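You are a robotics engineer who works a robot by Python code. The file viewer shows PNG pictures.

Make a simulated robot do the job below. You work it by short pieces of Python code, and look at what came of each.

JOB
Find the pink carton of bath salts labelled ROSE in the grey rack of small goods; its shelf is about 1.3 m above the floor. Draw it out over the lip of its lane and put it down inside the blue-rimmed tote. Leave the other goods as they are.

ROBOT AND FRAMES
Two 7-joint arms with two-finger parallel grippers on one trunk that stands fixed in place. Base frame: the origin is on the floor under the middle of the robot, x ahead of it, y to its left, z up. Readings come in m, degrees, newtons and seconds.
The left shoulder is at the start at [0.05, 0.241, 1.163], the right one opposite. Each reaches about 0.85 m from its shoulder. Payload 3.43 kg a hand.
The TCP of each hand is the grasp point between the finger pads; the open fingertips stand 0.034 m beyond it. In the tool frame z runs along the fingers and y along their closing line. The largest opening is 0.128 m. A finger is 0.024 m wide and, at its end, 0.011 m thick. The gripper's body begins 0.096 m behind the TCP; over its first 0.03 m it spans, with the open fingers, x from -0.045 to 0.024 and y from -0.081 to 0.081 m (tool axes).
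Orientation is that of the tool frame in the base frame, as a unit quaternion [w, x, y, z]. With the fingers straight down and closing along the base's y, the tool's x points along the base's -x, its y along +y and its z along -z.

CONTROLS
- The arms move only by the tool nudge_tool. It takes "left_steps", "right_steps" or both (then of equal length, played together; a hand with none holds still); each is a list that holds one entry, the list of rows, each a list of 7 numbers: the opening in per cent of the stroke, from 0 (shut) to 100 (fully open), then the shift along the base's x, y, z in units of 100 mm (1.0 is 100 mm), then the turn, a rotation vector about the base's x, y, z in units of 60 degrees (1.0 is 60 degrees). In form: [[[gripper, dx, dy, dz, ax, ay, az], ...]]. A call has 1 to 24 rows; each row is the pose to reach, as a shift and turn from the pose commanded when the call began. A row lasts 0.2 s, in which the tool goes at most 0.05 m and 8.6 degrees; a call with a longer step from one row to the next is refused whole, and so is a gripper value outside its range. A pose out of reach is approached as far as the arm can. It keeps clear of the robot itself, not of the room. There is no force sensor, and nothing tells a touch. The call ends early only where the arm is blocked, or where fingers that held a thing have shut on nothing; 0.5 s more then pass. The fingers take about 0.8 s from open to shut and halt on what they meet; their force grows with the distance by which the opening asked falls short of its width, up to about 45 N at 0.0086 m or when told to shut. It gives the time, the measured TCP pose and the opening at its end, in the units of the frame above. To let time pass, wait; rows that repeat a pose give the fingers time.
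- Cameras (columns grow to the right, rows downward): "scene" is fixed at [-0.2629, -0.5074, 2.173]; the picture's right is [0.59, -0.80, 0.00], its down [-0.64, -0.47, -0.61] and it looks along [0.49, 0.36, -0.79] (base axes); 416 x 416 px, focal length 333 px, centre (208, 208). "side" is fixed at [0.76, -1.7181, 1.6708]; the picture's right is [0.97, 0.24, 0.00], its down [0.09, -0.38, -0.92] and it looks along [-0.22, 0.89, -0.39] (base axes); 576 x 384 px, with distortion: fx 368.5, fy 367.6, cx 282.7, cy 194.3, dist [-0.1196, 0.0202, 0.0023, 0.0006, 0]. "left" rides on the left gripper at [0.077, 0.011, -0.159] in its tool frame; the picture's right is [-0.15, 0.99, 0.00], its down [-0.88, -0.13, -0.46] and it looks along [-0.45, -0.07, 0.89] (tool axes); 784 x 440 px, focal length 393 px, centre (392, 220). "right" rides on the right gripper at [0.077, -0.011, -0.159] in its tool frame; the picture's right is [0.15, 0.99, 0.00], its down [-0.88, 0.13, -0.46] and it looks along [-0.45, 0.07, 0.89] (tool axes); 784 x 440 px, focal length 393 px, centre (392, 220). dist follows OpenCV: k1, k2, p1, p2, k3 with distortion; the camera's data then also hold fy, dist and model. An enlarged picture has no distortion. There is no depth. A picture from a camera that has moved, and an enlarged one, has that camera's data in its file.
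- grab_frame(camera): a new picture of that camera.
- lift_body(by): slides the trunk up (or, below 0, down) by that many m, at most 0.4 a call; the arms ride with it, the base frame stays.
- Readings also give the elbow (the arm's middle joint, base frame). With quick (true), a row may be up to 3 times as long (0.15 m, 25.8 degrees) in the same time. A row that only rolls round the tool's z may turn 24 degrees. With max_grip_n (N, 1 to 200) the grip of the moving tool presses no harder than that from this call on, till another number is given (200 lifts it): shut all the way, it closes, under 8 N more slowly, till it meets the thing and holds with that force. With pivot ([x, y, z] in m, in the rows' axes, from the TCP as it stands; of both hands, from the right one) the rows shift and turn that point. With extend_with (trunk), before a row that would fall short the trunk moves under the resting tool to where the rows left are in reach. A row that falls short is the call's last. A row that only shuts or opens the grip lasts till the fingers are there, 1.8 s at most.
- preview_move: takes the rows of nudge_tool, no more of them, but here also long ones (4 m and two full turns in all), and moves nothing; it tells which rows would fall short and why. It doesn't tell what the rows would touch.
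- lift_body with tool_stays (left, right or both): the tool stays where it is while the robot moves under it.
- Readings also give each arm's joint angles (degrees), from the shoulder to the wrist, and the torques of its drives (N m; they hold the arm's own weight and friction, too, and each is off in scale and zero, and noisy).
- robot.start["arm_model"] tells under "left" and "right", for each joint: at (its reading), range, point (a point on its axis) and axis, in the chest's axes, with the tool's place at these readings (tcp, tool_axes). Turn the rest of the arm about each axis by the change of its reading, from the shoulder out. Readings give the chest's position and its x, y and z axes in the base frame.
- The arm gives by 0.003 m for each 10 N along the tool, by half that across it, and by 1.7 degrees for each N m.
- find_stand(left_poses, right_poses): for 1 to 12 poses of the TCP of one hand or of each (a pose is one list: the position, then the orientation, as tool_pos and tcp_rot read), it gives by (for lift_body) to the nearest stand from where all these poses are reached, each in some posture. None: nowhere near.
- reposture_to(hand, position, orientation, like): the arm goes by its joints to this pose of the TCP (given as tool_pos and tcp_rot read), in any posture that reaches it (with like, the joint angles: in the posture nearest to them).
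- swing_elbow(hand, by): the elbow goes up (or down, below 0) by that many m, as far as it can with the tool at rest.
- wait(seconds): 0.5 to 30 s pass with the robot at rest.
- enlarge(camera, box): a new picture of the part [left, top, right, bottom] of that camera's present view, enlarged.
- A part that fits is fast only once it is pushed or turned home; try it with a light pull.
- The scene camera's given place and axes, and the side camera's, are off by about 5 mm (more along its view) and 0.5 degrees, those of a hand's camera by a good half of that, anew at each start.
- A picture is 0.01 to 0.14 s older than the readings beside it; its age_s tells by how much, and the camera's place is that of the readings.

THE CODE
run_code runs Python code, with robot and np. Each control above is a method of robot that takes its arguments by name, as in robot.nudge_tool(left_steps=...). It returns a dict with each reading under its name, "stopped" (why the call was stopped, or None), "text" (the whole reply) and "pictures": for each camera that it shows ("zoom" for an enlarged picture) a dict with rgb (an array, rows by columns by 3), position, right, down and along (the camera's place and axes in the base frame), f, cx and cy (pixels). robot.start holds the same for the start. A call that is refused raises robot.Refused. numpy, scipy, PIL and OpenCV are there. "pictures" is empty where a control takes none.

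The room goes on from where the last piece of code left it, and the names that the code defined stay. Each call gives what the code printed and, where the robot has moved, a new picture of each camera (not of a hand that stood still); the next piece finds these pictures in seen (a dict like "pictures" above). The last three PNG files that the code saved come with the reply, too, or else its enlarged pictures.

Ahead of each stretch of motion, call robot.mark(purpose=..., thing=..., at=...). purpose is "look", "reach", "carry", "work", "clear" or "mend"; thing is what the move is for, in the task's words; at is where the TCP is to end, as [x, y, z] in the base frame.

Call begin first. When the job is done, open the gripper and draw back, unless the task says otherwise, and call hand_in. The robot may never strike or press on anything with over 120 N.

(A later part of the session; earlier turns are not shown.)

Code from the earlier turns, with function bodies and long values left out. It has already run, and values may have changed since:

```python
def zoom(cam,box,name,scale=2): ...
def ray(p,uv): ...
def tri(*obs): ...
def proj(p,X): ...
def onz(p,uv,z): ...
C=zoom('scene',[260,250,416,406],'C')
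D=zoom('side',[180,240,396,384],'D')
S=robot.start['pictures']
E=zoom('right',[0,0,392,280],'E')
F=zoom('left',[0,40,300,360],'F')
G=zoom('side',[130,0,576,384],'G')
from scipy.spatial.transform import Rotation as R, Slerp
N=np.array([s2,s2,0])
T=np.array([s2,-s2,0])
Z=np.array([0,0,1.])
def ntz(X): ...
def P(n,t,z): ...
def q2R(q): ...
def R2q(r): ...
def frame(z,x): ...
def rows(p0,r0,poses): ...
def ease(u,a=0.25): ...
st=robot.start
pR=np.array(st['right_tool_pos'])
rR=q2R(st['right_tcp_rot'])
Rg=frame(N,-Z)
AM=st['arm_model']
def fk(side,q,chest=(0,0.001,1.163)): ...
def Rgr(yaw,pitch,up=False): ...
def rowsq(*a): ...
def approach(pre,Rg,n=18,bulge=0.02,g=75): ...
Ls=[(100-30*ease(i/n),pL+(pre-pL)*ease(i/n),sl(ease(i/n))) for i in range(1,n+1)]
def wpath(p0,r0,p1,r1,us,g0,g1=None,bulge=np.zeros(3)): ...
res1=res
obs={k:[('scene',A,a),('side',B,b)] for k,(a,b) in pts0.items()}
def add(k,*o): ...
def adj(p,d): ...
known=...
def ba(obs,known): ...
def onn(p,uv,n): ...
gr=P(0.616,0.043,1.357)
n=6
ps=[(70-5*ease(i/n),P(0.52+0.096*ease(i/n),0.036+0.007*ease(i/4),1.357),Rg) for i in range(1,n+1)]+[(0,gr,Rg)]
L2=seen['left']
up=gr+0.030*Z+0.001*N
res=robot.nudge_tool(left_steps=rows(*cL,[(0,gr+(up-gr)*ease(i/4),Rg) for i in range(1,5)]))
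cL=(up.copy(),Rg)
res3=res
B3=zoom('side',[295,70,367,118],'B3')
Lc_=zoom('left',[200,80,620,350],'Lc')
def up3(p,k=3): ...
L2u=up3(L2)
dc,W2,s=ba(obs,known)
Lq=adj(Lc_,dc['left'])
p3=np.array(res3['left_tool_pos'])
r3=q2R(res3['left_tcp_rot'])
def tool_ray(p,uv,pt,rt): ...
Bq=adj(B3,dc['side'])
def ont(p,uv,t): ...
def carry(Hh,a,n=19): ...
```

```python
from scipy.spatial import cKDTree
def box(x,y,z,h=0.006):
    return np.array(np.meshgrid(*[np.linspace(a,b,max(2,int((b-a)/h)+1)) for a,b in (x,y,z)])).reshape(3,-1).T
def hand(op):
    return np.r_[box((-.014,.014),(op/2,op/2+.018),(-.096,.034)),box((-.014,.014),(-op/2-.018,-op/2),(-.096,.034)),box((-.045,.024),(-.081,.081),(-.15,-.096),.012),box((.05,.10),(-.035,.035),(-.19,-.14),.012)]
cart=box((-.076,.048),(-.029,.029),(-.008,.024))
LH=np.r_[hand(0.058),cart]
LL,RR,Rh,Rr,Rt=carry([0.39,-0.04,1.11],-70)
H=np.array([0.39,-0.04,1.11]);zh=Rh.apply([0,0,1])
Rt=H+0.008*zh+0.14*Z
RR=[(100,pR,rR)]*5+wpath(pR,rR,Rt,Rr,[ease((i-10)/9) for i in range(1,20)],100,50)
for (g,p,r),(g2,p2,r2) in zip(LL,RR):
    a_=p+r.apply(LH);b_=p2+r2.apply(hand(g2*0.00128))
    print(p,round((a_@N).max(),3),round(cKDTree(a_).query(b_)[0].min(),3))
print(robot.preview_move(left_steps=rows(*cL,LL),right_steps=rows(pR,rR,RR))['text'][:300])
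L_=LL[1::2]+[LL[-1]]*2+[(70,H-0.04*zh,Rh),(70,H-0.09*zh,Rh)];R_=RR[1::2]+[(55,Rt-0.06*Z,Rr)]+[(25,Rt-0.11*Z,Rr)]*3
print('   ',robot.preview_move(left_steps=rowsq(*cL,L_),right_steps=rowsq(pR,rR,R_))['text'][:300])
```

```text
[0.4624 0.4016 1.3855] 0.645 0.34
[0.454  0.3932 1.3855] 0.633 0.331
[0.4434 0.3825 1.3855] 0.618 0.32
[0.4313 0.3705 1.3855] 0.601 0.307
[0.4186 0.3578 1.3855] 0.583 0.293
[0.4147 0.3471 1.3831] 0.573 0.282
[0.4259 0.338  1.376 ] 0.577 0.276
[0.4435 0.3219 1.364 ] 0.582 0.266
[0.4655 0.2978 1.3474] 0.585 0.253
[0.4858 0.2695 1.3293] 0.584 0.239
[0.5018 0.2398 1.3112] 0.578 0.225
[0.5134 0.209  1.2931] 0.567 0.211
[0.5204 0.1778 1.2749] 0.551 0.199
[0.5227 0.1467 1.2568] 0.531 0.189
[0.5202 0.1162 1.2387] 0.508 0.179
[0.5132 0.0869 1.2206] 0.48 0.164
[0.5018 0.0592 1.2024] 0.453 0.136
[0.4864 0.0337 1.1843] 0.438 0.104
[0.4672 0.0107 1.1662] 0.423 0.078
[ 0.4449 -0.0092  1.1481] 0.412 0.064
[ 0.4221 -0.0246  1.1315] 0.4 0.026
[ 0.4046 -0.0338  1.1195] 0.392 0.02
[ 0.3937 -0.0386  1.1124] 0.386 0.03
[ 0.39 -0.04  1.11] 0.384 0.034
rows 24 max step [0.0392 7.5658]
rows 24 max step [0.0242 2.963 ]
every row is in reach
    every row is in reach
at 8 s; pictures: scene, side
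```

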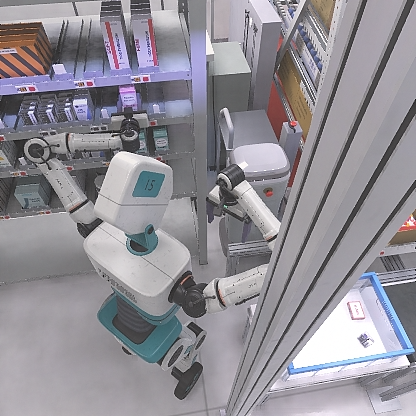

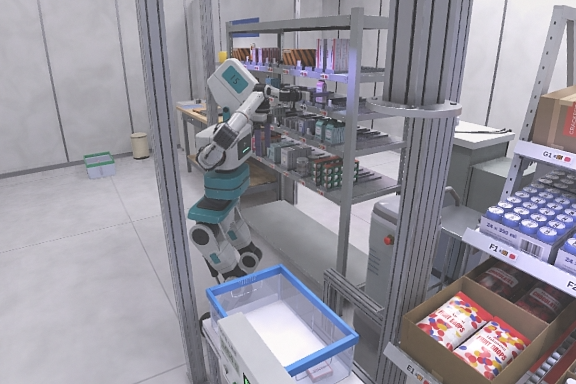

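```python
sl=Slerp([0,1],R.concatenate([Rg,Rh]))
h=ntz(H)
ns=[0.611,0.599,0.584,0.567,0.549,0.532,0.519,0.508,0.498,0.487,0.473,0.456,0.437,0.416,0.394,0.372,0.350,0.328,0.307,0.288,0.272,0.259,0.251,h[0]]
LL2=[]
for i,nn in enumerate(ns):
    k=max(0,i-4)
    u=ease(k/19,0.2)
    tt=0.043+(h[1]-0.043)*ease(k/17,0.3)+0.03*np.sin(np.pi*u)
    zz=1.3855+(h[2]-1.3855)*ease(k/18,0.25)
    LL2.append((0,P(nn,tt,zz),sl(u)))
Rt=H+0.008*zh+0.145*Z
RR=[(100,pR,rR)]*5+wpath(pR,rR,Rt,Rr,[ease((i-10)/9) for i in range(1,20)],100,50)
for (g,p,r),(g2,p2,r2) in zip(LL2,RR):
    a_=p+r.apply(LH);b_=p2+r2.apply(hand(g2*0.00128));w=p-0.236*r.apply([0,0,1])
    print(p,round((a_@N).max(),3),round(cKDTree(a_).query(b_)[0].min(),3),w,round(np.linalg.norm(w-[0.05,0.241,1.163]),3))
print(robot.preview_move(left_steps=rows(*cL,LL2),right_steps=rows(pR,rR,RR))['text'][:300])
L_=LL2[1::2]+[LL2[-1]]*2+[(70,H-0.04*zh,Rh),(70,H-0.09*zh,Rh)];R_=RR[1::2]+[(55,Rt-0.06*Z,Rr)]+[(25,Rt-0.115*Z,Rr)]*3
print('   ',robot.preview_move(left_steps=rowsq(*cL,L_),right_steps=rowsq(pR,rR,R_))['text'][:300])
```

```text
[0.4624 0.4016 1.3855] 0.645 0.34 [0.2956 0.2348 1.3855] 0.331
[0.454  0.3932 1.3855] 0.633 0.331 [0.2871 0.2263 1.3855] 0.325
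[0.4434 0.3825 1.3855] 0.618 0.32 [0.2765 0.2157 1.3855] 0.318
[0.4313 0.3705 1.3855] 0.601 0.307 [0.2645 0.2036 1.3855] 0.311
[0.4186 0.3578 1.3855] 0.583 0.293 [0.2517 0.1909 1.3855] 0.304
[0.4087 0.3437 1.3832] 0.567 0.279 [0.2389 0.1797 1.3832] 0.297
[0.4058 0.3282 1.3764] 0.556 0.265 [0.2277 0.1733 1.3764] 0.286
[0.4084 0.31   1.3651] 0.549 0.253 [0.2176 0.1711 1.3651] 0.272
[0.4158 0.2885 1.3492] 0.544 0.241 [0.2096 0.1737 1.3492] 0.254
[0.4255 0.2633 1.3294] 0.537 0.229 [0.206  0.1766 1.3294] 0.237
[0.4343 0.2346 1.309 ] 0.526 0.216 [0.2053 0.1776 1.309 ] 0.222
[0.4403 0.2046 1.2886] 0.512 0.203 [0.2058 0.1782 1.2886] 0.21
[0.4442 0.1739 1.2682] 0.494 0.192 [0.2082 0.1786 1.2682] 0.2
[0.4457 0.1426 1.2477] 0.474 0.175 [0.2124 0.1784 1.2477] 0.194
[0.4457 0.1115 1.2273] 0.452 0.158 [0.2191 0.1777 1.2273] 0.192
[0.4447 0.0814 1.2069] 0.428 0.139 [0.2289 0.1768 1.2069] 0.195
[0.4429 0.0521 1.1865] 0.406 0.116 [0.2415 0.1751 1.1865] 0.204
[0.4385 0.0254 1.1661] 0.398 0.092 [0.255  0.1738 1.1661] 0.216
[0.4311 0.0031 1.1463] 0.392 0.074 [0.2688 0.1744 1.1463] 0.229
[ 0.4215 -0.0142  1.1304] 0.392 0.043 [0.2831 0.177  1.1304] 0.244
[ 0.411  -0.0263  1.1191] 0.391 0.024 [0.2967 0.1802 1.1191] 0.258
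[ 0.4004 -0.0342  1.1123] 0.388 0.031 [0.3045 0.1815 1.1123] 0.266
[ 0.3931 -0.0381  1.11  ] 0.386 0.037 [0.3085 0.1822 1.11  ] 0.27
[ 0.39 -0.04  1.11] 0.384 0.039 [0.3093 0.1818 1.11  ] 0.271
rows 24 max step [0.0374 7.5658]
rows 24 max step [0.0243 2.963 ]
left hand would fall short: row 11, 12, 13, 14, 15, 16, 17, 18, 19, 20, 21, 22, 23, 24 (row 11: joint 4 at its end (1 is at the shoulder); short by 0.012 m and 3.0 degrees; another posture of the arm reaches the last pose; with extend_with the robot looks for a place from which the rows are in reach
    left hand would fall short: row 6, 7, 8, 9, 10, 11, 12, 13, 14, 15, 16 (row 6: joint 4 at its end (1 is at the shoulder); short by 0.049 m and 11.0 degrees; another posture of the arm reaches the last pose; with extend_with the robot looks for a place from which the rows are in reach)
at 8 s; pictures: scene, side
```

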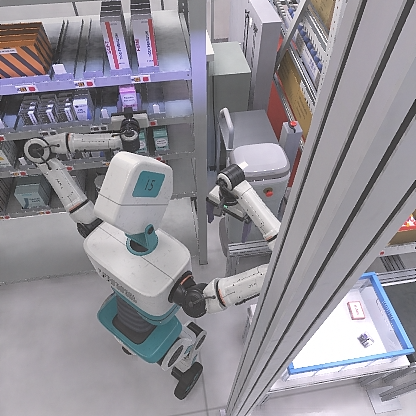

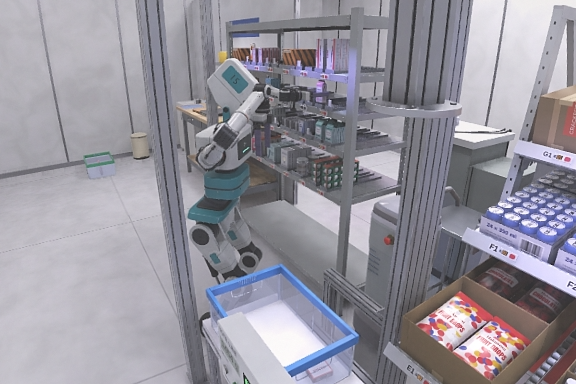

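```python
sh=np.array([0.05,0.241,1.163])
w1=H-0.236*zh
ns=[0.611,0.599,0.584,0.567,0.549,0.533,0.520,0.511,0.506]+[0.505]*15
LL2=[]
for i,nn in enumerate(ns):
    k=max(0,i-4);u=ease(k/19,0.2);v=ease(k/17.5,0.27)
    w0=P(nn-0.236,0.043,1.3855)
    w=w0+(w1-w0)*v+np.array([0.005,-0.035,0])*np.sin(np.pi*v)
    r=sl(u);LL2.append((0,w+0.236*r.apply([0,0,1]),r))
Rt=H+0.008*zh+0.15*Z
RR=[(100,pR,rR)]*5+wpath(pR,rR,Rt,Rr,[ease((i-10)/9) for i in range(1,20)],100,50)
for (g,p,r),(g2,p2,r2) in zip(LL2,RR):
    a_=p+r.apply(LH);b_=p2+r2.apply(hand(g2*0.00128));w=p-0.236*r.apply([0,0,1])
    print(p,round((a_@N).max(),3),round(cKDTree(a_).query(b_)[0].min(),3),w,round(np.linalg.norm(w-sh),3))
print(robot.preview_move(left_steps=rows(*cL,LL2),right_steps=rows(pR,rR,RR))['text'][:300])
L_=LL2[1::2]+[LL2[-1]]*2+[(70,H-0.04*zh,Rh),(70,H-0.09*zh,Rh)];R_=RR[1::2]+[(55,Rt-0.06*Z,Rr)]+[(25,Rt-0.12*Z,Rr)]*3
print('   ',robot.preview_move(left_steps=rowsq(*cL,L_),right_steps=rowsq(pR,rR,R_))['text'][:300])
```

```text
[0.4624 0.4016 1.3855] 0.645 0.34 [0.2956 0.2348 1.3855] 0.331
[0.454  0.3932 1.3855] 0.633 0.331 [0.2871 0.2263 1.3855] 0.325
[0.4434 0.3825 1.3855] 0.618 0.32 [0.2765 0.2157 1.3855] 0.318
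[0.4313 0.3705 1.3855] 0.601 0.307 [0.2645 0.2036 1.3855] 0.311
[0.4186 0.3578 1.3855] 0.583 0.293 [0.2517 0.1909 1.3855] 0.304
[0.4109 0.3427 1.3832] 0.568 0.278 [0.2411 0.1787 1.3832] 0.298
[0.4124 0.322  1.3764] 0.557 0.26 [0.2343 0.1672 1.3764] 0.291
[0.4231 0.2961 1.365 ] 0.549 0.239 [0.2323 0.1572 1.365 ] 0.285
[0.4412 0.264  1.349 ] 0.544 0.217 [0.235  0.1492 1.349 ] 0.278
[0.4615 0.2299 1.3286] 0.539 0.197 [0.2419 0.1432 1.3286] 0.272
[0.4788 0.1958 1.3071] 0.53 0.178 [0.2498 0.1388 1.3071] 0.267
[0.4919 0.1623 1.2855] 0.518 0.162 [0.2573 0.136  1.2855] 0.263
[0.5006 0.1303 1.2639] 0.504 0.151 [0.2647 0.1351 1.2639] 0.26
[0.5049 0.1005 1.2424] 0.486 0.143 [0.2717 0.1363 1.2424] 0.258
[0.5049 0.0734 1.2208] 0.466 0.136 [0.2784 0.1396 1.2208] 0.256
[0.5007 0.0495 1.1992] 0.445 0.125 [0.2848 0.1449 1.1992] 0.256
[0.4924 0.029  1.1777] 0.425 0.105 [0.291  0.152  1.1777] 0.257
[0.4804 0.012  1.1562] 0.419 0.081 [0.2969 0.1605 1.1562] 0.26
[ 0.4642 -0.0027  1.138 ] 0.411 0.069 [0.3019 0.1686 1.138 ] 0.263
[ 0.4438 -0.0162  1.1243] 0.406 0.065 [0.3055 0.175  1.1243] 0.267
[ 0.4222 -0.0272  1.1151] 0.399 0.037 [0.3079 0.1793 1.1151] 0.269
[ 0.4051 -0.0341  1.1106] 0.392 0.037 [0.3091 0.1815 1.1106] 0.271
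[ 0.3938 -0.0386  1.11  ] 0.386 0.042 [0.3093 0.1818 1.11  ] 0.271
[ 0.39 -0.04  1.11] 0.384 0.043 [0.3093 0.1818 1.11  ] 0.271
rows 24 max step [0.0446 7.5658]
rows 24 max step [0.0244 2.963 ]
every row is in reach
    every row is in reach
at 8 s; pictures: scene, side
```

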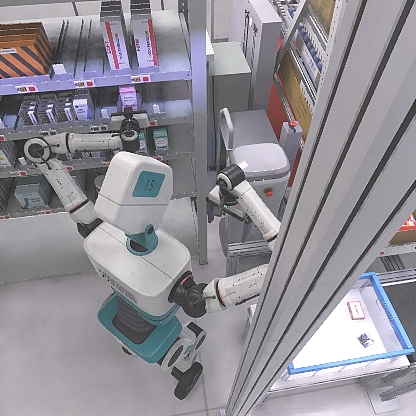

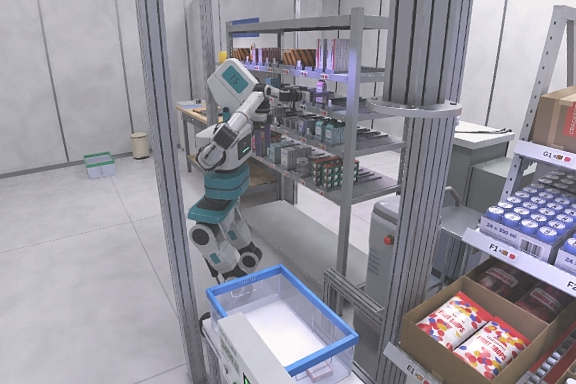

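```python
robot.mark(purpose='carry',thing='pink ROSE bath salts carton',at=[float(v) for v in H])
res=robot.nudge_tool(left_steps=rows(*cL,LL2),right_steps=rows(pR,rR,RR))
print(res['text']);cL=(H.copy(),Rh);cR=(Rt.copy(),Rr);res4=res
print(H,Rt,R2q(Rh),R2q(Rr))
u,v=proj(S['side'],H+0.03*Z);B4=zoom('side',[int(u-48),int(v-32),int(u+48),int(v+32)],'B4')
u,v=proj(S['scene'],H+0.03*Z);A4=zoom('scene',[int(u-35),int(v-35),int(u+35),int(v+35)],'A4')
Ra=zoom('right',[230,90,560,330],'Ra')
```

```text
rows 24 max step [0.0446 7.5658]
rows 24 max step [0.0244 2.963 ]
clock: 13.6
left_tool_pos: [0.3883, -0.0394, 1.1106]
left_tcp_rot: [0.581, 0.404, 0.58, -0.404]
left_opening: 0.058
left_joint angles: [-66.2, 135.8, 51.4, 135.3, -60.2, -31.2, 151.0]
left_joint torques: [10.98, 0.1, 6.79, -0.03, -0.38, -1.46, 0.05]
left_elbow: [0.268, 0.4452, 1.2452]
right_tool_pos: [0.3937, -0.049, 1.2612]
right_tcp_rot: [0.0, -0.172, 0.985, 0.0]
right_opening: 0.0632
right_joint angles: [138.0, 13.3, -96.1, 72.4, -46.0, 108.2, -136.1]
right_joint torques: [13.85, 1.95, 4.76, -4.57, 0.07, 0.01, 0.14]
right_elbow: [0.2572, -0.2916, 1.391]
left joints allow a turn about the tool's z of: [330.0, -20.0]
right joints allow a turn about the tool's z of: [340.0, -40.0]
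trunk travel left (down, up): [-0.335, 0.066]
chest position: [-0.0001, 0.0009, 1.1631]
chest axes: [[1.0, 0.0, -0.0001], [0.0, 1.0, 0.0001], [0.0001, -0.0001, 1.0]]
[ 0.39 -0.04  1.11] [ 0.3927 -0.0475  1.26  ] [0.5792279653395692, 0.40557978767263886, 0.5792279653395692, -0.40557978767263886] [0.0, -0.17364817766693036, 0.9848077530122081, 0.0]
B4 {'position': array([ 0.76  , -1.7181,  1.6708]), 'right': array([0.9717, 0.2364, 0.    ]), 'down': array([ 0.0928, -0.3813, -0.9198]), 'along': array([-0.2174,  0.8937, -0.3924]), 'f': 4370.8, 'cx': 488.6, 'cy': 842.8, 'age_s': 0.112} (768, 1152, 3)
A4 {'position': array([-0.2629, -0.5074,  2.173 ]), 'right': array([ 0.5944, -0.8042,  0.    ]), 'down': array([-0.6358, -0.47  , -0.6123]), 'along': array([ 0.4924,  0.3639, -0.7906]), 'f': 3954.6, 'cx': 380.4, 'cy': 427.8, 'age_s': 0.133} (832, 832, 3)
Ra {'position': array([ 0.3248, -0.0857,  1.4197]), 'right': array([-0.4756,  0.8797,  0.0016]), 'down': array([0.7831, 0.4225, 0.4565]), 'along': array([ 0.4008,  0.2184, -0.8898]), 'f': 1441.6, 'cx': 773.0, 'cy': 476.6, 'age_s': 0.129} (880, 1568, 3)
at 14 s; pictures: scene, right, left, side, B4.png, A4.png, Ra.png
```

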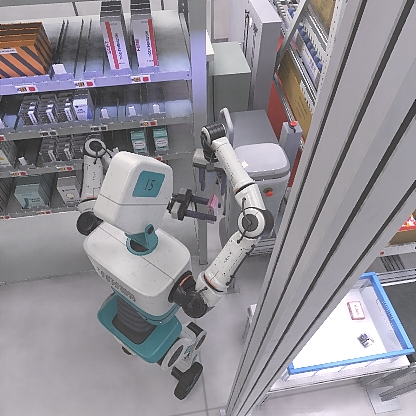

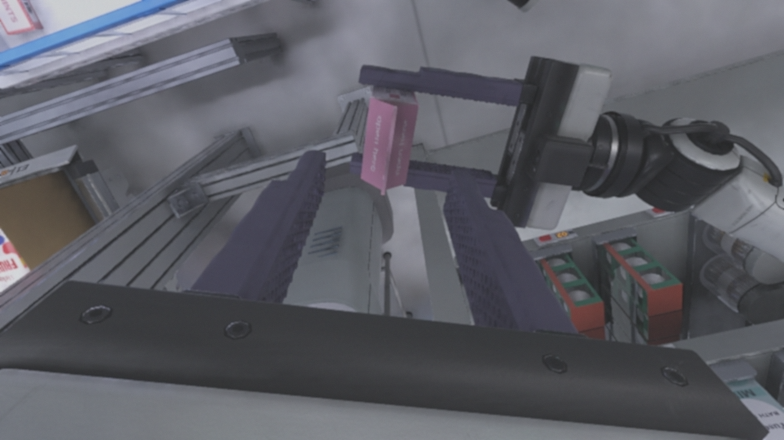

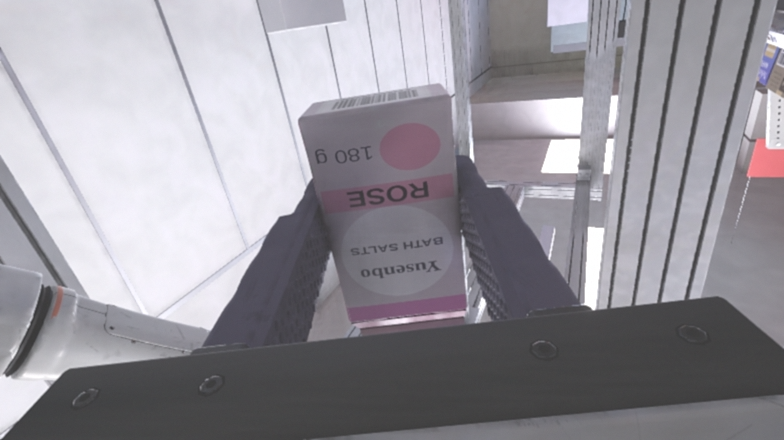

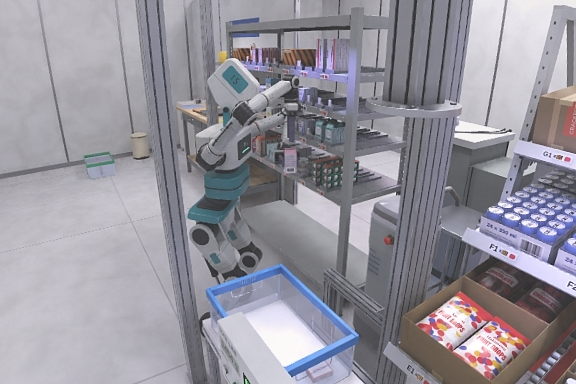

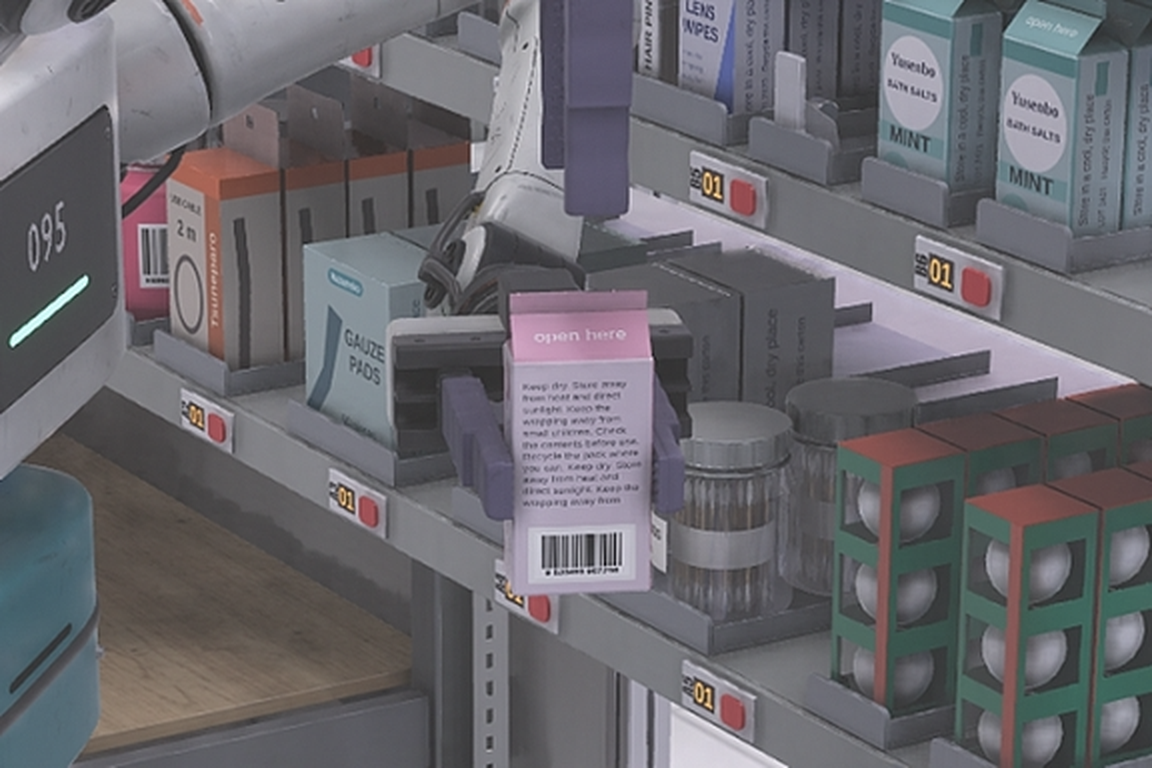

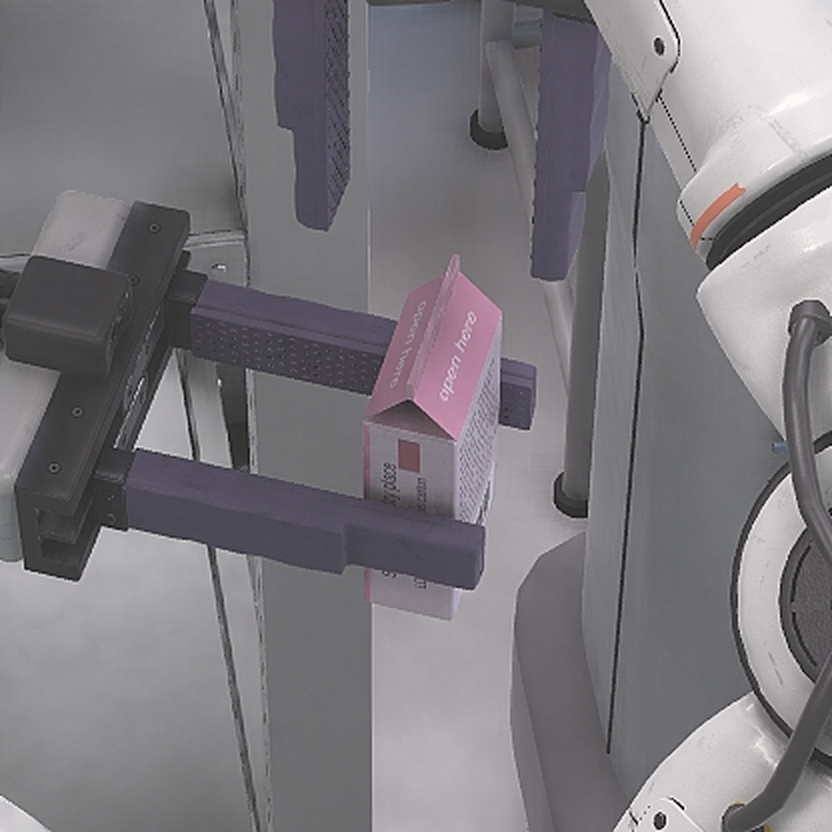

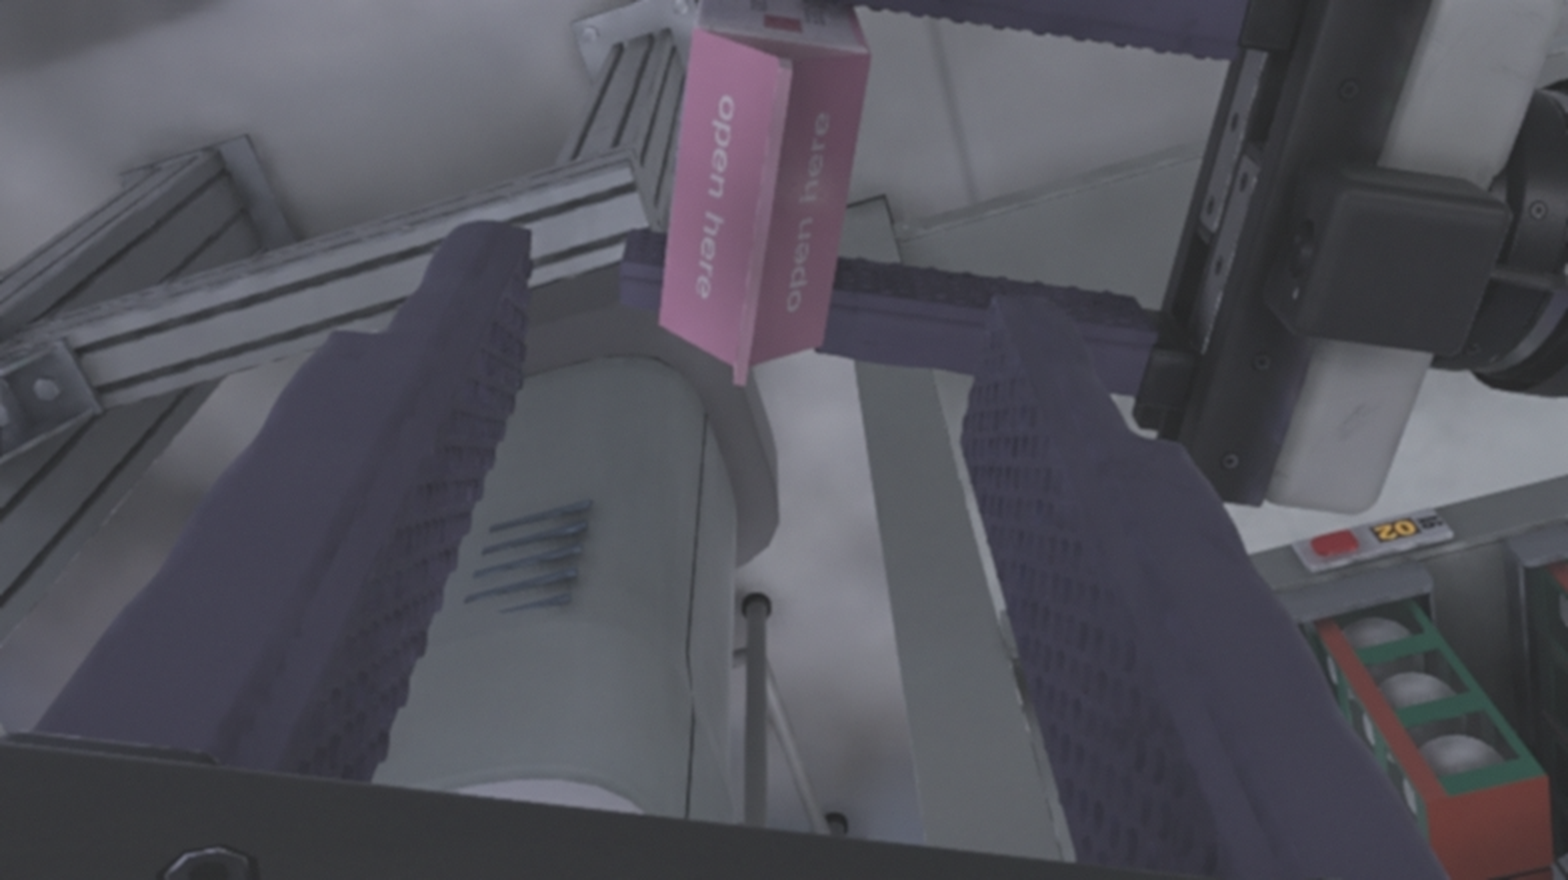

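```python
R4=seen['right']
g=robot.grab_frame(camera='right');print(g['text'][:700])
pl_=np.array(res4['left_tool_pos']);rl_=q2R(res4['left_tcp_rot']);pr_=np.array(res4['right_tool_pos']);rr_=q2R(res4['right_tcp_rot'])
print('centre by left kinematics in right tool',rr_.inv().apply(pl_+rl_.apply([-0.03,0,0.008])-pr_))
for uv,z in [((698,28),1.1616),((868,54),1.1616),((660,324),1.1616),((822,347),1.1616),((785,64),1.186),((740,384),1.186)]:
    print(rr_.inv().apply(onz(Ra,uv,z)-pr_))
for uv in [(531,230),(521,370),(995,297),(962,432)]:
    o,d=tool_ray(Ra,uv,pr_,rr_);print('tip',o+d*(0.034-o[2])/d[2])
Aq=adj(A4,dc['scene']);Bq=adj(B4,dc['side'])
for a,b in [((411,384),(510,294)),((457,255),(646,290)),((455,443),(511,364)),((502,310),(652,359)),((449,620),(510,594))]:
    X,e=tri((Aq,a),(Bq,b));print(rr_.inv().apply(X-pr_),rl_.inv().apply(X-pl_),e)
```

```text
taken
centre by left kinematics in right tool [0.0018 0.0029 0.1206]
[ 0.031  -0.0169  0.0996]
[0.031  0.0131 0.0996]
[-0.0244 -0.0172  0.0996]
[-0.0245  0.0142  0.0996]
[ 0.0319 -0.002   0.0752]
[-0.0239 -0.0014  0.0752]
tip [ 0.0125 -0.0348  0.034 ]
tip [-0.0086 -0.0347  0.034 ]
tip [0.0125 0.0306 0.034 ]
tip [-0.0089  0.0304  0.034 ]
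[0.0295 0.0012 0.0754] [-0.0752 -0.0277  0.0095] [0.0014, 0.0014]
[-0.0258  0.0019  0.0757] [-0.0748  0.0276  0.0093] [0.0013, 0.0013]
[ 0.0305 -0.0138  0.0999] [-0.0507 -0.0288  0.0244] [0.0018, 0.0018]
[-0.0266 -0.0135  0.0999] [-0.0507  0.0283  0.0247] [0.0017, 0.0017]
[ 0.0308 -0.0134  0.1981] [ 0.0475 -0.0292  0.0239] [0.0017, 0.0017]
at 14 s; pictures: none, as the robot has not moved
```

```python
Gr=Rt+Rr.apply([0.002,0.001,0.11])
n=7
ps=[(50,Rt+(Gr-Rt)*ease(i/n),Rr) for i in range(1,n+1)]+[(0,Gr,Rr)]
robot.mark(purpose='reach',thing='pink ROSE bath salts carton',at=[float(v) for v in Gr])
res=robot.nudge_tool(right_steps=rows(*cR,ps),max_grip_n=18)
print(res['text']);cR=(Gr.copy(),Rr);res5=res
u,v=proj(S['side'],H+0.03*Z);B5=zoom('side',[int(u-48),int(v-32),int(u+48),int(v+32)],'B5')
u,v=proj(S['scene'],H+0.03*Z);A5=zoom('scene',[int(u-35),int(v-35),int(u+35),int(v+35)],'A5')
```

```text
rows 8 max step [0.021 0.   ]
clock: 17.3
left_tool_pos: [0.3882, -0.0395, 1.1106]
left_tcp_rot: [0.581, 0.404, 0.58, -0.404]
left_opening: 0.058
left_joint angles: [-66.1, 135.8, 51.4, 135.3, -60.1, -31.1, 151.1]
left_joint torques: [10.92, -0.03, 6.78, -0.26, -0.45, -1.51, 0.06]
left_elbow: [0.268, 0.4452, 1.2452]
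right_tool_pos: [0.3898, -0.0484, 1.1505]
right_tcp_rot: [0.0, -0.172, 0.985, 0.0]
right_opening: 0.0338
right_joint angles: [131.1, 19.4, -100.0, 92.7, -51.3, 93.0, -129.0]
right_joint torques: [14.19, 1.19, 6.04, -4.78, 0.02, 0.16, 0.17]
right_elbow: [0.2782, -0.3233, 1.3573]
right joints allow a turn about the tool's z of: [330.0, -50.0]
trunk travel left (down, up): [-0.335, 0.066]
chest position: [-0.0001, 0.0009, 1.1629]
chest axes: [[1.0, 0.0, -0.0001], [0.0, 1.0, 0.0001], [0.0001, -0.0001, 1.0]]
B5 {'position': array([ 0.76  , -1.7181,  1.6708]), 'right': array([0.9717, 0.2364, 0.    ]), 'down': array([ 0.0928, -0.3813, -0.9198]), 'along': array([-0.2174,  0.8937, -0.3924]), 'f': 4370.8, 'cx': 488.6, 'cy': 842.8, 'age_s': 0.14} (768, 1152, 3)
A5 {'position': array([-0.2629, -0.5074,  2.173 ]), 'right': array([ 0.5944, -0.8042,  0.    ]), 'down': array([-0.6358, -0.47  , -0.6123]), 'along': array([ 0.4924,  0.3639, -0.7906]), 'f': 3954.6, 'cx': 380.4, 'cy': 427.8, 'age_s': 0.127} (832, 832, 3)
at 17 s; pictures: scene, right, left, side, B5.png, A5.png
```

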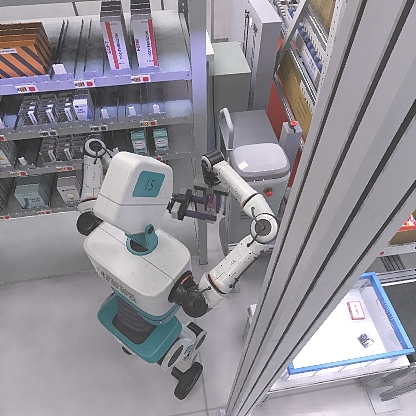

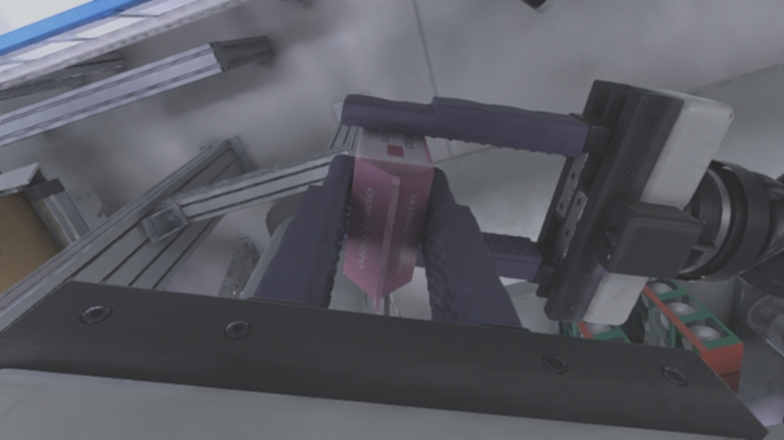

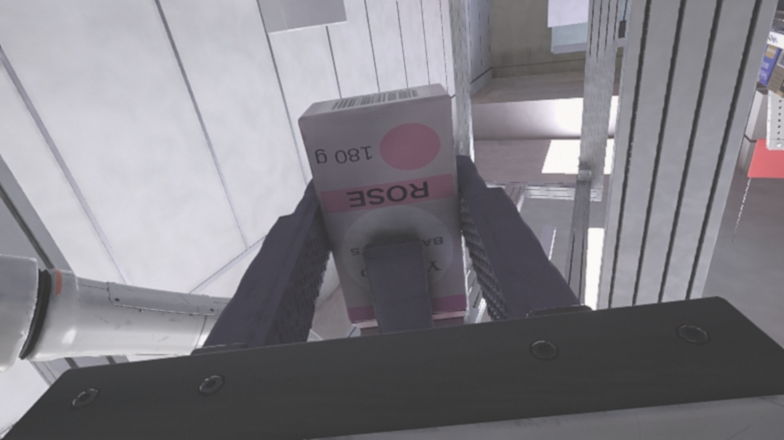

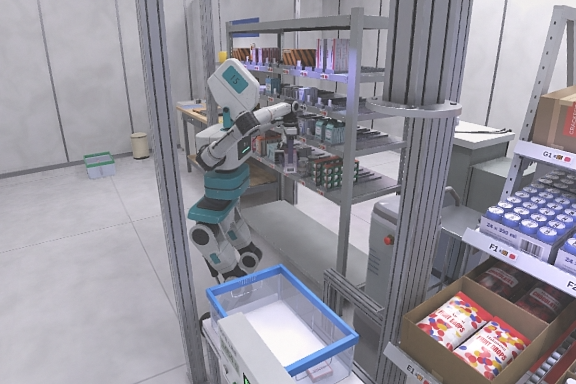

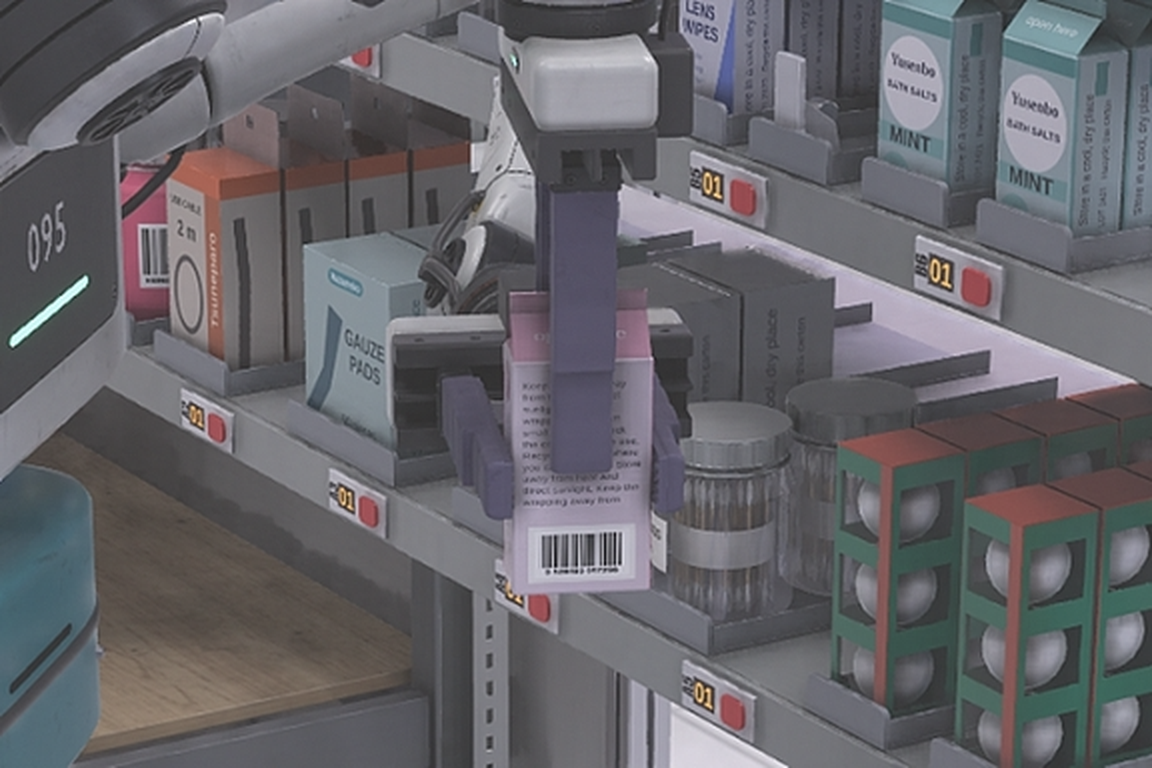

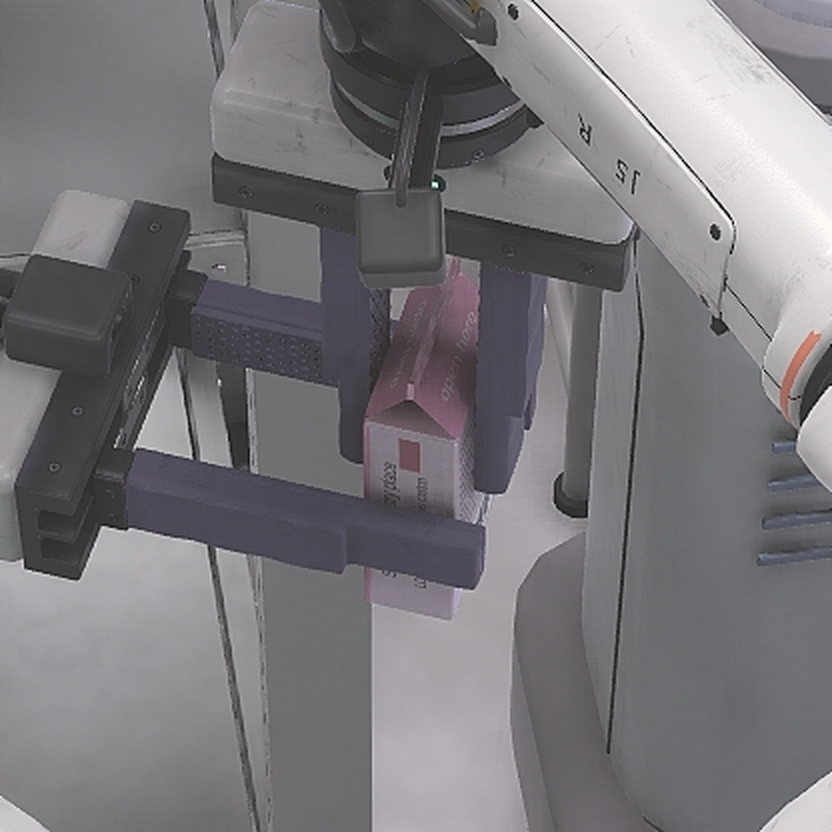

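```python
R5=seen['right']
Gq=adj(G,dc['side']);Dq=adj(D,dc['side']);Cq=adj(C,dc['scene']);Sq=adj(S['scene'],dc['scene'])
print('post base',[onz(Gq,uv,0.01) for uv in [(384,742),(392,754),(418,742)]])
print('post in scene',[onz(Sq,uv,z) for uv,z in [((226,414),0.0),((226,414),0.2),((255,414),0.2)]])
for z in (0.8,1.2,1.6,2.0): print(z,[onz(Sq,uv,z)[:2] for uv in [(265,280),(300,150),(338,0),(416,180),(340,295)]])
print('big post base',onz(E,(1003,627),0.0),onz(E,(922,685),0.0))
print('frame top',tri((Dq,(778,155)),(E,(945,480)),(adj(F,dc['left']),(462,392))))
# tote
ob2=dict(obs)
ob2.update({'tFarL':[('side',D,(540,121)),('right',E,(905,400)),('left',F,(224,349))],
'tFarR':[('side',D,(941,498)),('scene',C,(612,117)),('left',F,(17,814))],
'tNearL':[('side',D,(156,254)),('scene',C,(157,657))],
'm1':[('scene',C,(497,366)),('right',E,(386,531))],
'm2':[('scene',C,(563,363)),('right',E,(322,574)),('side',D,(702,729))],
'm3':[('scene',C,(533,273)),('right',E,(409,662)),('side',D,(809,685))],
'm4':[('scene',C,(470,276)),('right',E,(467,622)),('side',D,(772,629))],
'm1b':[('scene',C,(489,374)),('right',E,(397,525))],
'm2b':[('side',D,(704,753)),('scene',C,(554,371))],
})
kn2=known+[('right',Ra,(526,300),pr_+rr_.apply([0,-0.0322,0.034]),8),('right',Ra,(979,365),pr_+rr_.apply([0,0.0322,0.034]),8)]
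ob2.update({'hf1':[('scene',A4,(411,384)),('side',B4,(510,294)),('right',Ra,(785,64))],'hf2':[('scene',A4,(457,255)),('side',B4,(646,290)),('right',Ra,(740,384))]})
kn2+=[('side',B4,(578,292),pl_+rl_.apply([-0.0755,0,0.009]),3),('scene',A4,(434,319),pl_+rl_.apply([-0.0755,0,0.009]),3)]
dc2,W3,s=ba(ob2,kn2);print(dc2,np.sqrt(np.mean(s.fun**2)))
for k in ob2:
    if k not in obs: print(k,W3[k],ntz(W3[k]),[np.round(proj(adj(p,dc2[c]),W3[k])-uv,1) for c,p,uv in ob2[k]])
Rb=zoom('right',[280,80,520,330],'Rb')
```

```text
post base [array([-0.0424, -0.5348,  0.01  ]), array([-0.0024, -0.5646,  0.01  ]), array([ 0.0527, -0.512 ,  0.01  ])]
post in scene [array([-0.0215, -0.4558,  0.    ]), array([-0.0435, -0.4602,  0.2   ]), array([ 0.0431, -0.578 ,  0.2   ])]
0.8 [array([ 0.4119, -0.3259]), array([ 1.264 , -0.0682]), array([3.4597, 0.6193]), array([ 1.4252, -0.6951]), array([ 0.5425, -0.6214])]
1.2 [array([ 0.2151, -0.378 ]), array([ 0.817 , -0.1959]), array([2.3682, 0.2898]), array([ 0.931 , -0.6388]), array([ 0.3073, -0.5868])]
1.6 [array([ 0.0183, -0.4301]), array([ 0.3701, -0.3237]), array([ 1.2768, -0.0398]), array([ 0.4367, -0.5826]), array([ 0.0722, -0.5522])]
2.0 [array([-0.1786, -0.4822]), array([-0.0768, -0.4514]), array([ 0.1854, -0.3693]), array([-0.0575, -0.5263]), array([-0.163 , -0.5175])]
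big post base [ 0.8766 -0.3759  0.    ] [ 0.9717 -0.4719  0.    ]
frame top (array([ 0.5389, -0.2794,  0.621 ]), [0.0952, 0.078, 0.0496])
{'scene': array([-0.0027,  0.004 ,  0.009 , -0.0026,  0.0042,  0.0043]), 'side': array([ 0.0014, -0.0036, -0.0015, -0.0009, -0.0006,  0.0017]), 'left': array([ 0.0025,  0.0001,  0.006 , -0.0007, -0.0083, -0.0027]), 'right': array([ 0.0019,  0.0009,  0.0016, -0.0057,  0.0018,  0.0051])} 0.7305951235625855
tFarL [ 0.4145 -0.3332  0.7125] [0.0575 0.5287 0.7125] [array([-1.2,  3.4]), array([8.2, 0.7]), array([-3.6,  0.8])]
tFarR [ 0.7905 -0.7204  0.728 ] [0.0495 1.0684 0.728 ] [array([ 0.4, -1.4]), array([4.2, 0.4]), array([ 0.9, -1.9])]
tNearL [ 0.1596 -0.5963  0.7203] [-0.3088  0.5345  0.7203] [array([-0.8,  0.3]), array([-0. , -0.7])]
m1 [ 0.6143 -0.746   0.5394] [-0.0931  0.9619  0.5394] [array([-0.7,  0.9]), array([-0.2,  0.9])]
m2 [ 0.647  -0.7905  0.5508] [-0.1015  1.0165  0.5508] [array([-2. , -0.5]), array([-1.8, -2.8]), array([3.9, 0. ])]
m3 [ 0.7131 -0.7383  0.5519] [-0.0178  1.0262  0.5519] [array([-0.8,  0.4]), array([-0.5, -0. ]), array([ 0.5, -0. ])]
m4 [ 0.6784 -0.6928  0.5475] [-0.0102  0.9696  0.5475] [array([0.4, 0.3]), array([0.7, 3.8]), array([-3. ,  0.4])]
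m1b [ 0.6127 -0.7452  0.5263] [-0.0937  0.9602  0.5263] [array([ 0.9, -1.3]), array([ 0.3, -1.2])]
m2b [ 0.6469 -0.7921  0.5295] [-0.1027  1.0175  0.5295] [array([ 0.4, -0.2]), array([-0. ,  0.6])]
hf1 [ 0.3656 -0.058   1.1857] [0.2175 0.2995 1.1857] [array([0.1, 0.9]), array([-0.2, -0.5]), array([0. , 0.4])]
hf2 [ 0.418  -0.0386  1.1854] [0.2683 0.3229 1.1854] [array([ 0.5, -0.1]), array([ 0.9, -0.4]), array([ 0.3, -0.5])]
Rb {'position': array([ 0.3212, -0.0855,  1.3082]), 'right': array([-0.4735,  0.8808,  0.0015]), 'down': array([0.7845, 0.421 , 0.4554]), 'along': array([ 0.4005,  0.2168, -0.8903]), 'f': 1384.0, 'cx': 755.8, 'cy': 492.8, 'age_s': 0.124} (880, 1568, 3)
at 17 s; pictures: Rb.png
```

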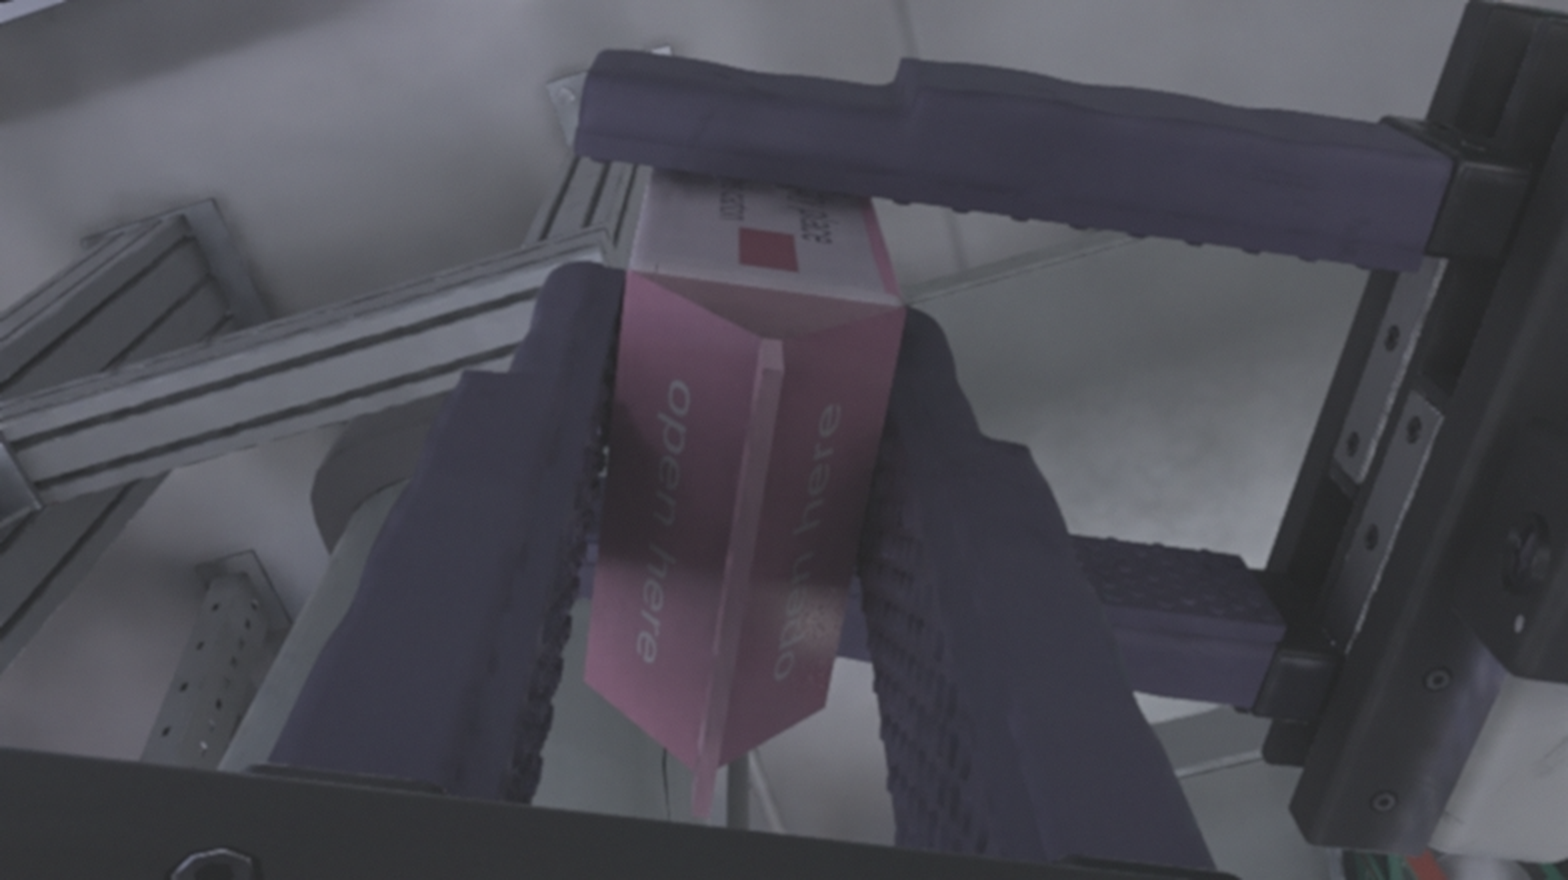

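```python
def jac(side,q,chest):
    p,r,_=fk(side,q,chest);J=np.zeros((6,7))
    for i in range(7):
        q2=np.array(q,float);q2[i]+=0.01;p2,r2,_=fk(side,q2,chest)
        J[:3,i]=(p2-p)/np.radians(.01);J[3:,i]=(r2*r.inv()).as_rotvec()/np.radians(.01)
    return p,r,J
def track(side,q,poses,chest=(0,0.001,1.163)):
    q=np.array(q,float);lim=np.array(AM[side]['range']);out=[]
    for g,pt,rt in poses:
        for it in range(8):
            p,r,J=jac(side,q,chest);e=np.r_[pt-p,(rt*r.inv()).as_rotvec()]
            if np.linalg.norm(e)<1e-4: break
            q=np.clip(q+np.degrees(J.T@np.linalg.solve(J@J.T+1e-4*np.eye(6),e)),lim[:,0],lim[:,1])
        out.append((q.copy(),fk(side,q,chest)[2],np.linalg.norm(e)))
    return out
o=track('right',st['right_joint angles'],RR[14:]);print(o[-1][0],res4['right_joint angles'])
o=track('right',res4['right_joint angles'],ps);print(o[-1][0],res5['right_joint angles'])
o=track('left',st['left_joint angles'],Ls);print(o[-1][0],res1['left_joint angles'])
post=np.array([0.0,-0.5])
Rp=frame(-Z,-T)
for tgt,Rq in [(P(-0.10,0.68,0.88),Rp),(P(-0.10,0.68,0.88),frame(-Z,[-1,0,0])),(P(-0.10,0.68,1.08),Rp),(P(-0.10,0.68,1.08),frame(-Z,[-1,0,0]))]:
    pa=wpath(Gr,Rr,tgt,Rq,np.linspace(0,1,13)[1:],0,bulge=np.array([0.05,0,0]))
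    o=track('right',res5['right_joint angles'],pa)
    print(tgt)
    for q,pp,e in o[2::3]: print('  ',q.round(0),pp[3],round(np.linalg.norm(pp[3][:2]-post),3),round(e,4))
    for by in (-0.1,-0.2):
        t0=tgt+by*Z;t1=tgt.copy();t1[2]=0.612
        o2=track('right',o[-1][0],wpath(t0,Rq,t1,Rq,np.linspace(0,1,7)[1:],0),chest=(0,0.001,1.163+by))
        for q,pp,e in o2[2::3]: print('   by',by,q.round(0),pp[3],round(np.linalg.norm(pp[3][:2]-post),3),round(e,4))
```

```text
[ 129.1064   13.3425  -81.91     72.6201  -55.7059  115.     -130.042 ] [138.0, 13.3, -96.1, 72.4, -46.0, 108.2, -136.1]
[ 131.3044   19.3222 -100.2833   92.5844  -51.1911   93.0202 -129.3114] [131.1, 19.4, -100.0, 92.7, -51.3, 93.0, -129.0]
[  5.4364 147.      38.0649 134.9911  69.4812 -96.5574 107.7855] [1.0, 142.7, 43.0, 135.4, 66.5, -102.1, 105.7]
[ 0.4101 -0.5515  0.88  ]
   [ 128.   38. -110.  102.  -61.   89. -126.] [ 0.2555 -0.4175  1.314 ] 0.269 0.0
   [ 125.   55. -120.  102.  -71.   86. -126.] [ 0.2133 -0.4838  1.2653] 0.214 0.0
   [ 122.   70. -127.   97.  -80.   83. -128.] [ 0.1593 -0.5256  1.2182] 0.161 0.0
   [ 118.   80. -131.   84.  -84.   77. -133.] [ 0.1174 -0.5427  1.1837] 0.125 0.0
   by -0.1 [ 106.   75. -136.   80.  -79.   61. -134.] [ 0.1462 -0.5353  1.0749] 0.15 0.0
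   by -0.1 [  90.   66. -136.   70.  -71.   47. -139.] [ 0.1878 -0.5181  1.0475] 0.189 0.0
   by -0.2 [ 113.   78. -133.   83.  -83.   70. -133.] [ 0.1265 -0.5407  0.981 ] 0.133 0.0
   by -0.2 [ 108.   76. -135.   81.  -81.   64. -134.] [ 0.1391 -0.5374  0.9773] 0.144 0.0
[ 0.4101 -0.5515  0.88  ]
   [ 126.   39. -108.  102.  -62.   90. -137.] [ 0.2582 -0.4192  1.3082] 0.271 0.0
   [ 122.   56. -116.  102.  -73.   88. -148.] [ 0.2149 -0.4862  1.2565] 0.215 0.0
   [ 119.   71. -122.   97.  -82.   84. -161.] [ 0.159  -0.5271  1.2104] 0.161 0.0
   [ 113.   81. -126.   85.  -85.   78. -172.] [ 0.1163 -0.5432  1.1787] 0.124 0.1002
   by -0.1 [ 100.   76. -128.   80.  -82.   63. -172.] [ 0.1418 -0.5369  1.0667] 0.146 0.1205
   by -0.1 [  81.   69. -122.   70.  -78.   51. -172.] [ 0.1743 -0.5232  1.0323] 0.176 0.1774
   by -0.2 [ 108.   79. -126.   83.  -84.   72. -172.] [ 0.1242 -0.5416  0.9743] 0.131 0.1049
   by -0.2 [ 101.   77. -126.   81.  -83.   66. -172.] [ 0.1348 -0.5389  0.9681] 0.14 0.1133
[ 0.4101 -0.5515  1.08  ]
   [ 131.   37. -108.   96.  -57.   95. -128.] [ 0.2493 -0.4099  1.3303] 0.265 0.0
   [ 133.   51. -114.   94.  -64.   99. -129.] [ 0.2089 -0.4705  1.2979] 0.211 0.0
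   [ 135.   65. -120.   89.  -72.  103. -130.] [ 0.1619 -0.5125  1.262 ] 0.162 0.0
   [ 138.   75. -123.   78.  -82.  106. -134.] [ 0.1229 -0.5348  1.2288] 0.128 0.0
   by -0.1 [ 121.   80. -132.   85.  -84.   79. -133.] [ 0.1147 -0.543   1.0866] 0.122 0.0
   by -0.1 [  91.   66. -138.   70.  -69.   46. -139.] [ 0.1899 -0.5172  1.0497] 0.191 0.0
   by -0.2 [ 127.   81. -129.   85.  -84.   88. -133.] [ 0.1098 -0.5436  0.9922] 0.118 0.0001
   by -0.2 [ 109.   76. -137.   81.  -80.   63. -134.] [ 0.1401 -0.537   0.9793] 0.145 0.0001
[ 0.4101 -0.5515  1.08  ]
   [ 130.   37. -106.   96.  -58.   96. -139.] [ 0.2525 -0.4114  1.3248] 0.268 0.0
   [ 130.   52. -110.   94.  -66.  100. -150.] [ 0.2127 -0.4728  1.2891] 0.214 0.0
   [ 131.   65. -114.   89.  -74.  105. -163.] [ 0.1649 -0.5143  1.253 ] 0.166 0.0
   [ 133.   76. -115.   78.  -84.  108. -172.] [ 0.1254 -0.5359  1.2209] 0.13 0.1249
   by -0.1 [ 114.   81. -124.   85.  -85.   81. -172.] [ 0.1134 -0.5438  1.0796] 0.122 0.0986
   by -0.1 [  83.   68. -125.   70.  -76.   50. -172.] [ 0.1774 -0.5222  1.036 ] 0.179 0.183
   by -0.2 [ 120.   81. -121.   85.  -86.   89. -172.] [ 0.1096 -0.5442  0.9854] 0.118 0.0978
   by -0.2 [ 102.   77. -127.   81.  -83.   66. -172.] [ 0.1355 -0.5387  0.9695] 0.141 0.1141
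at 17 s; pictures: none, as the robot has not moved
```

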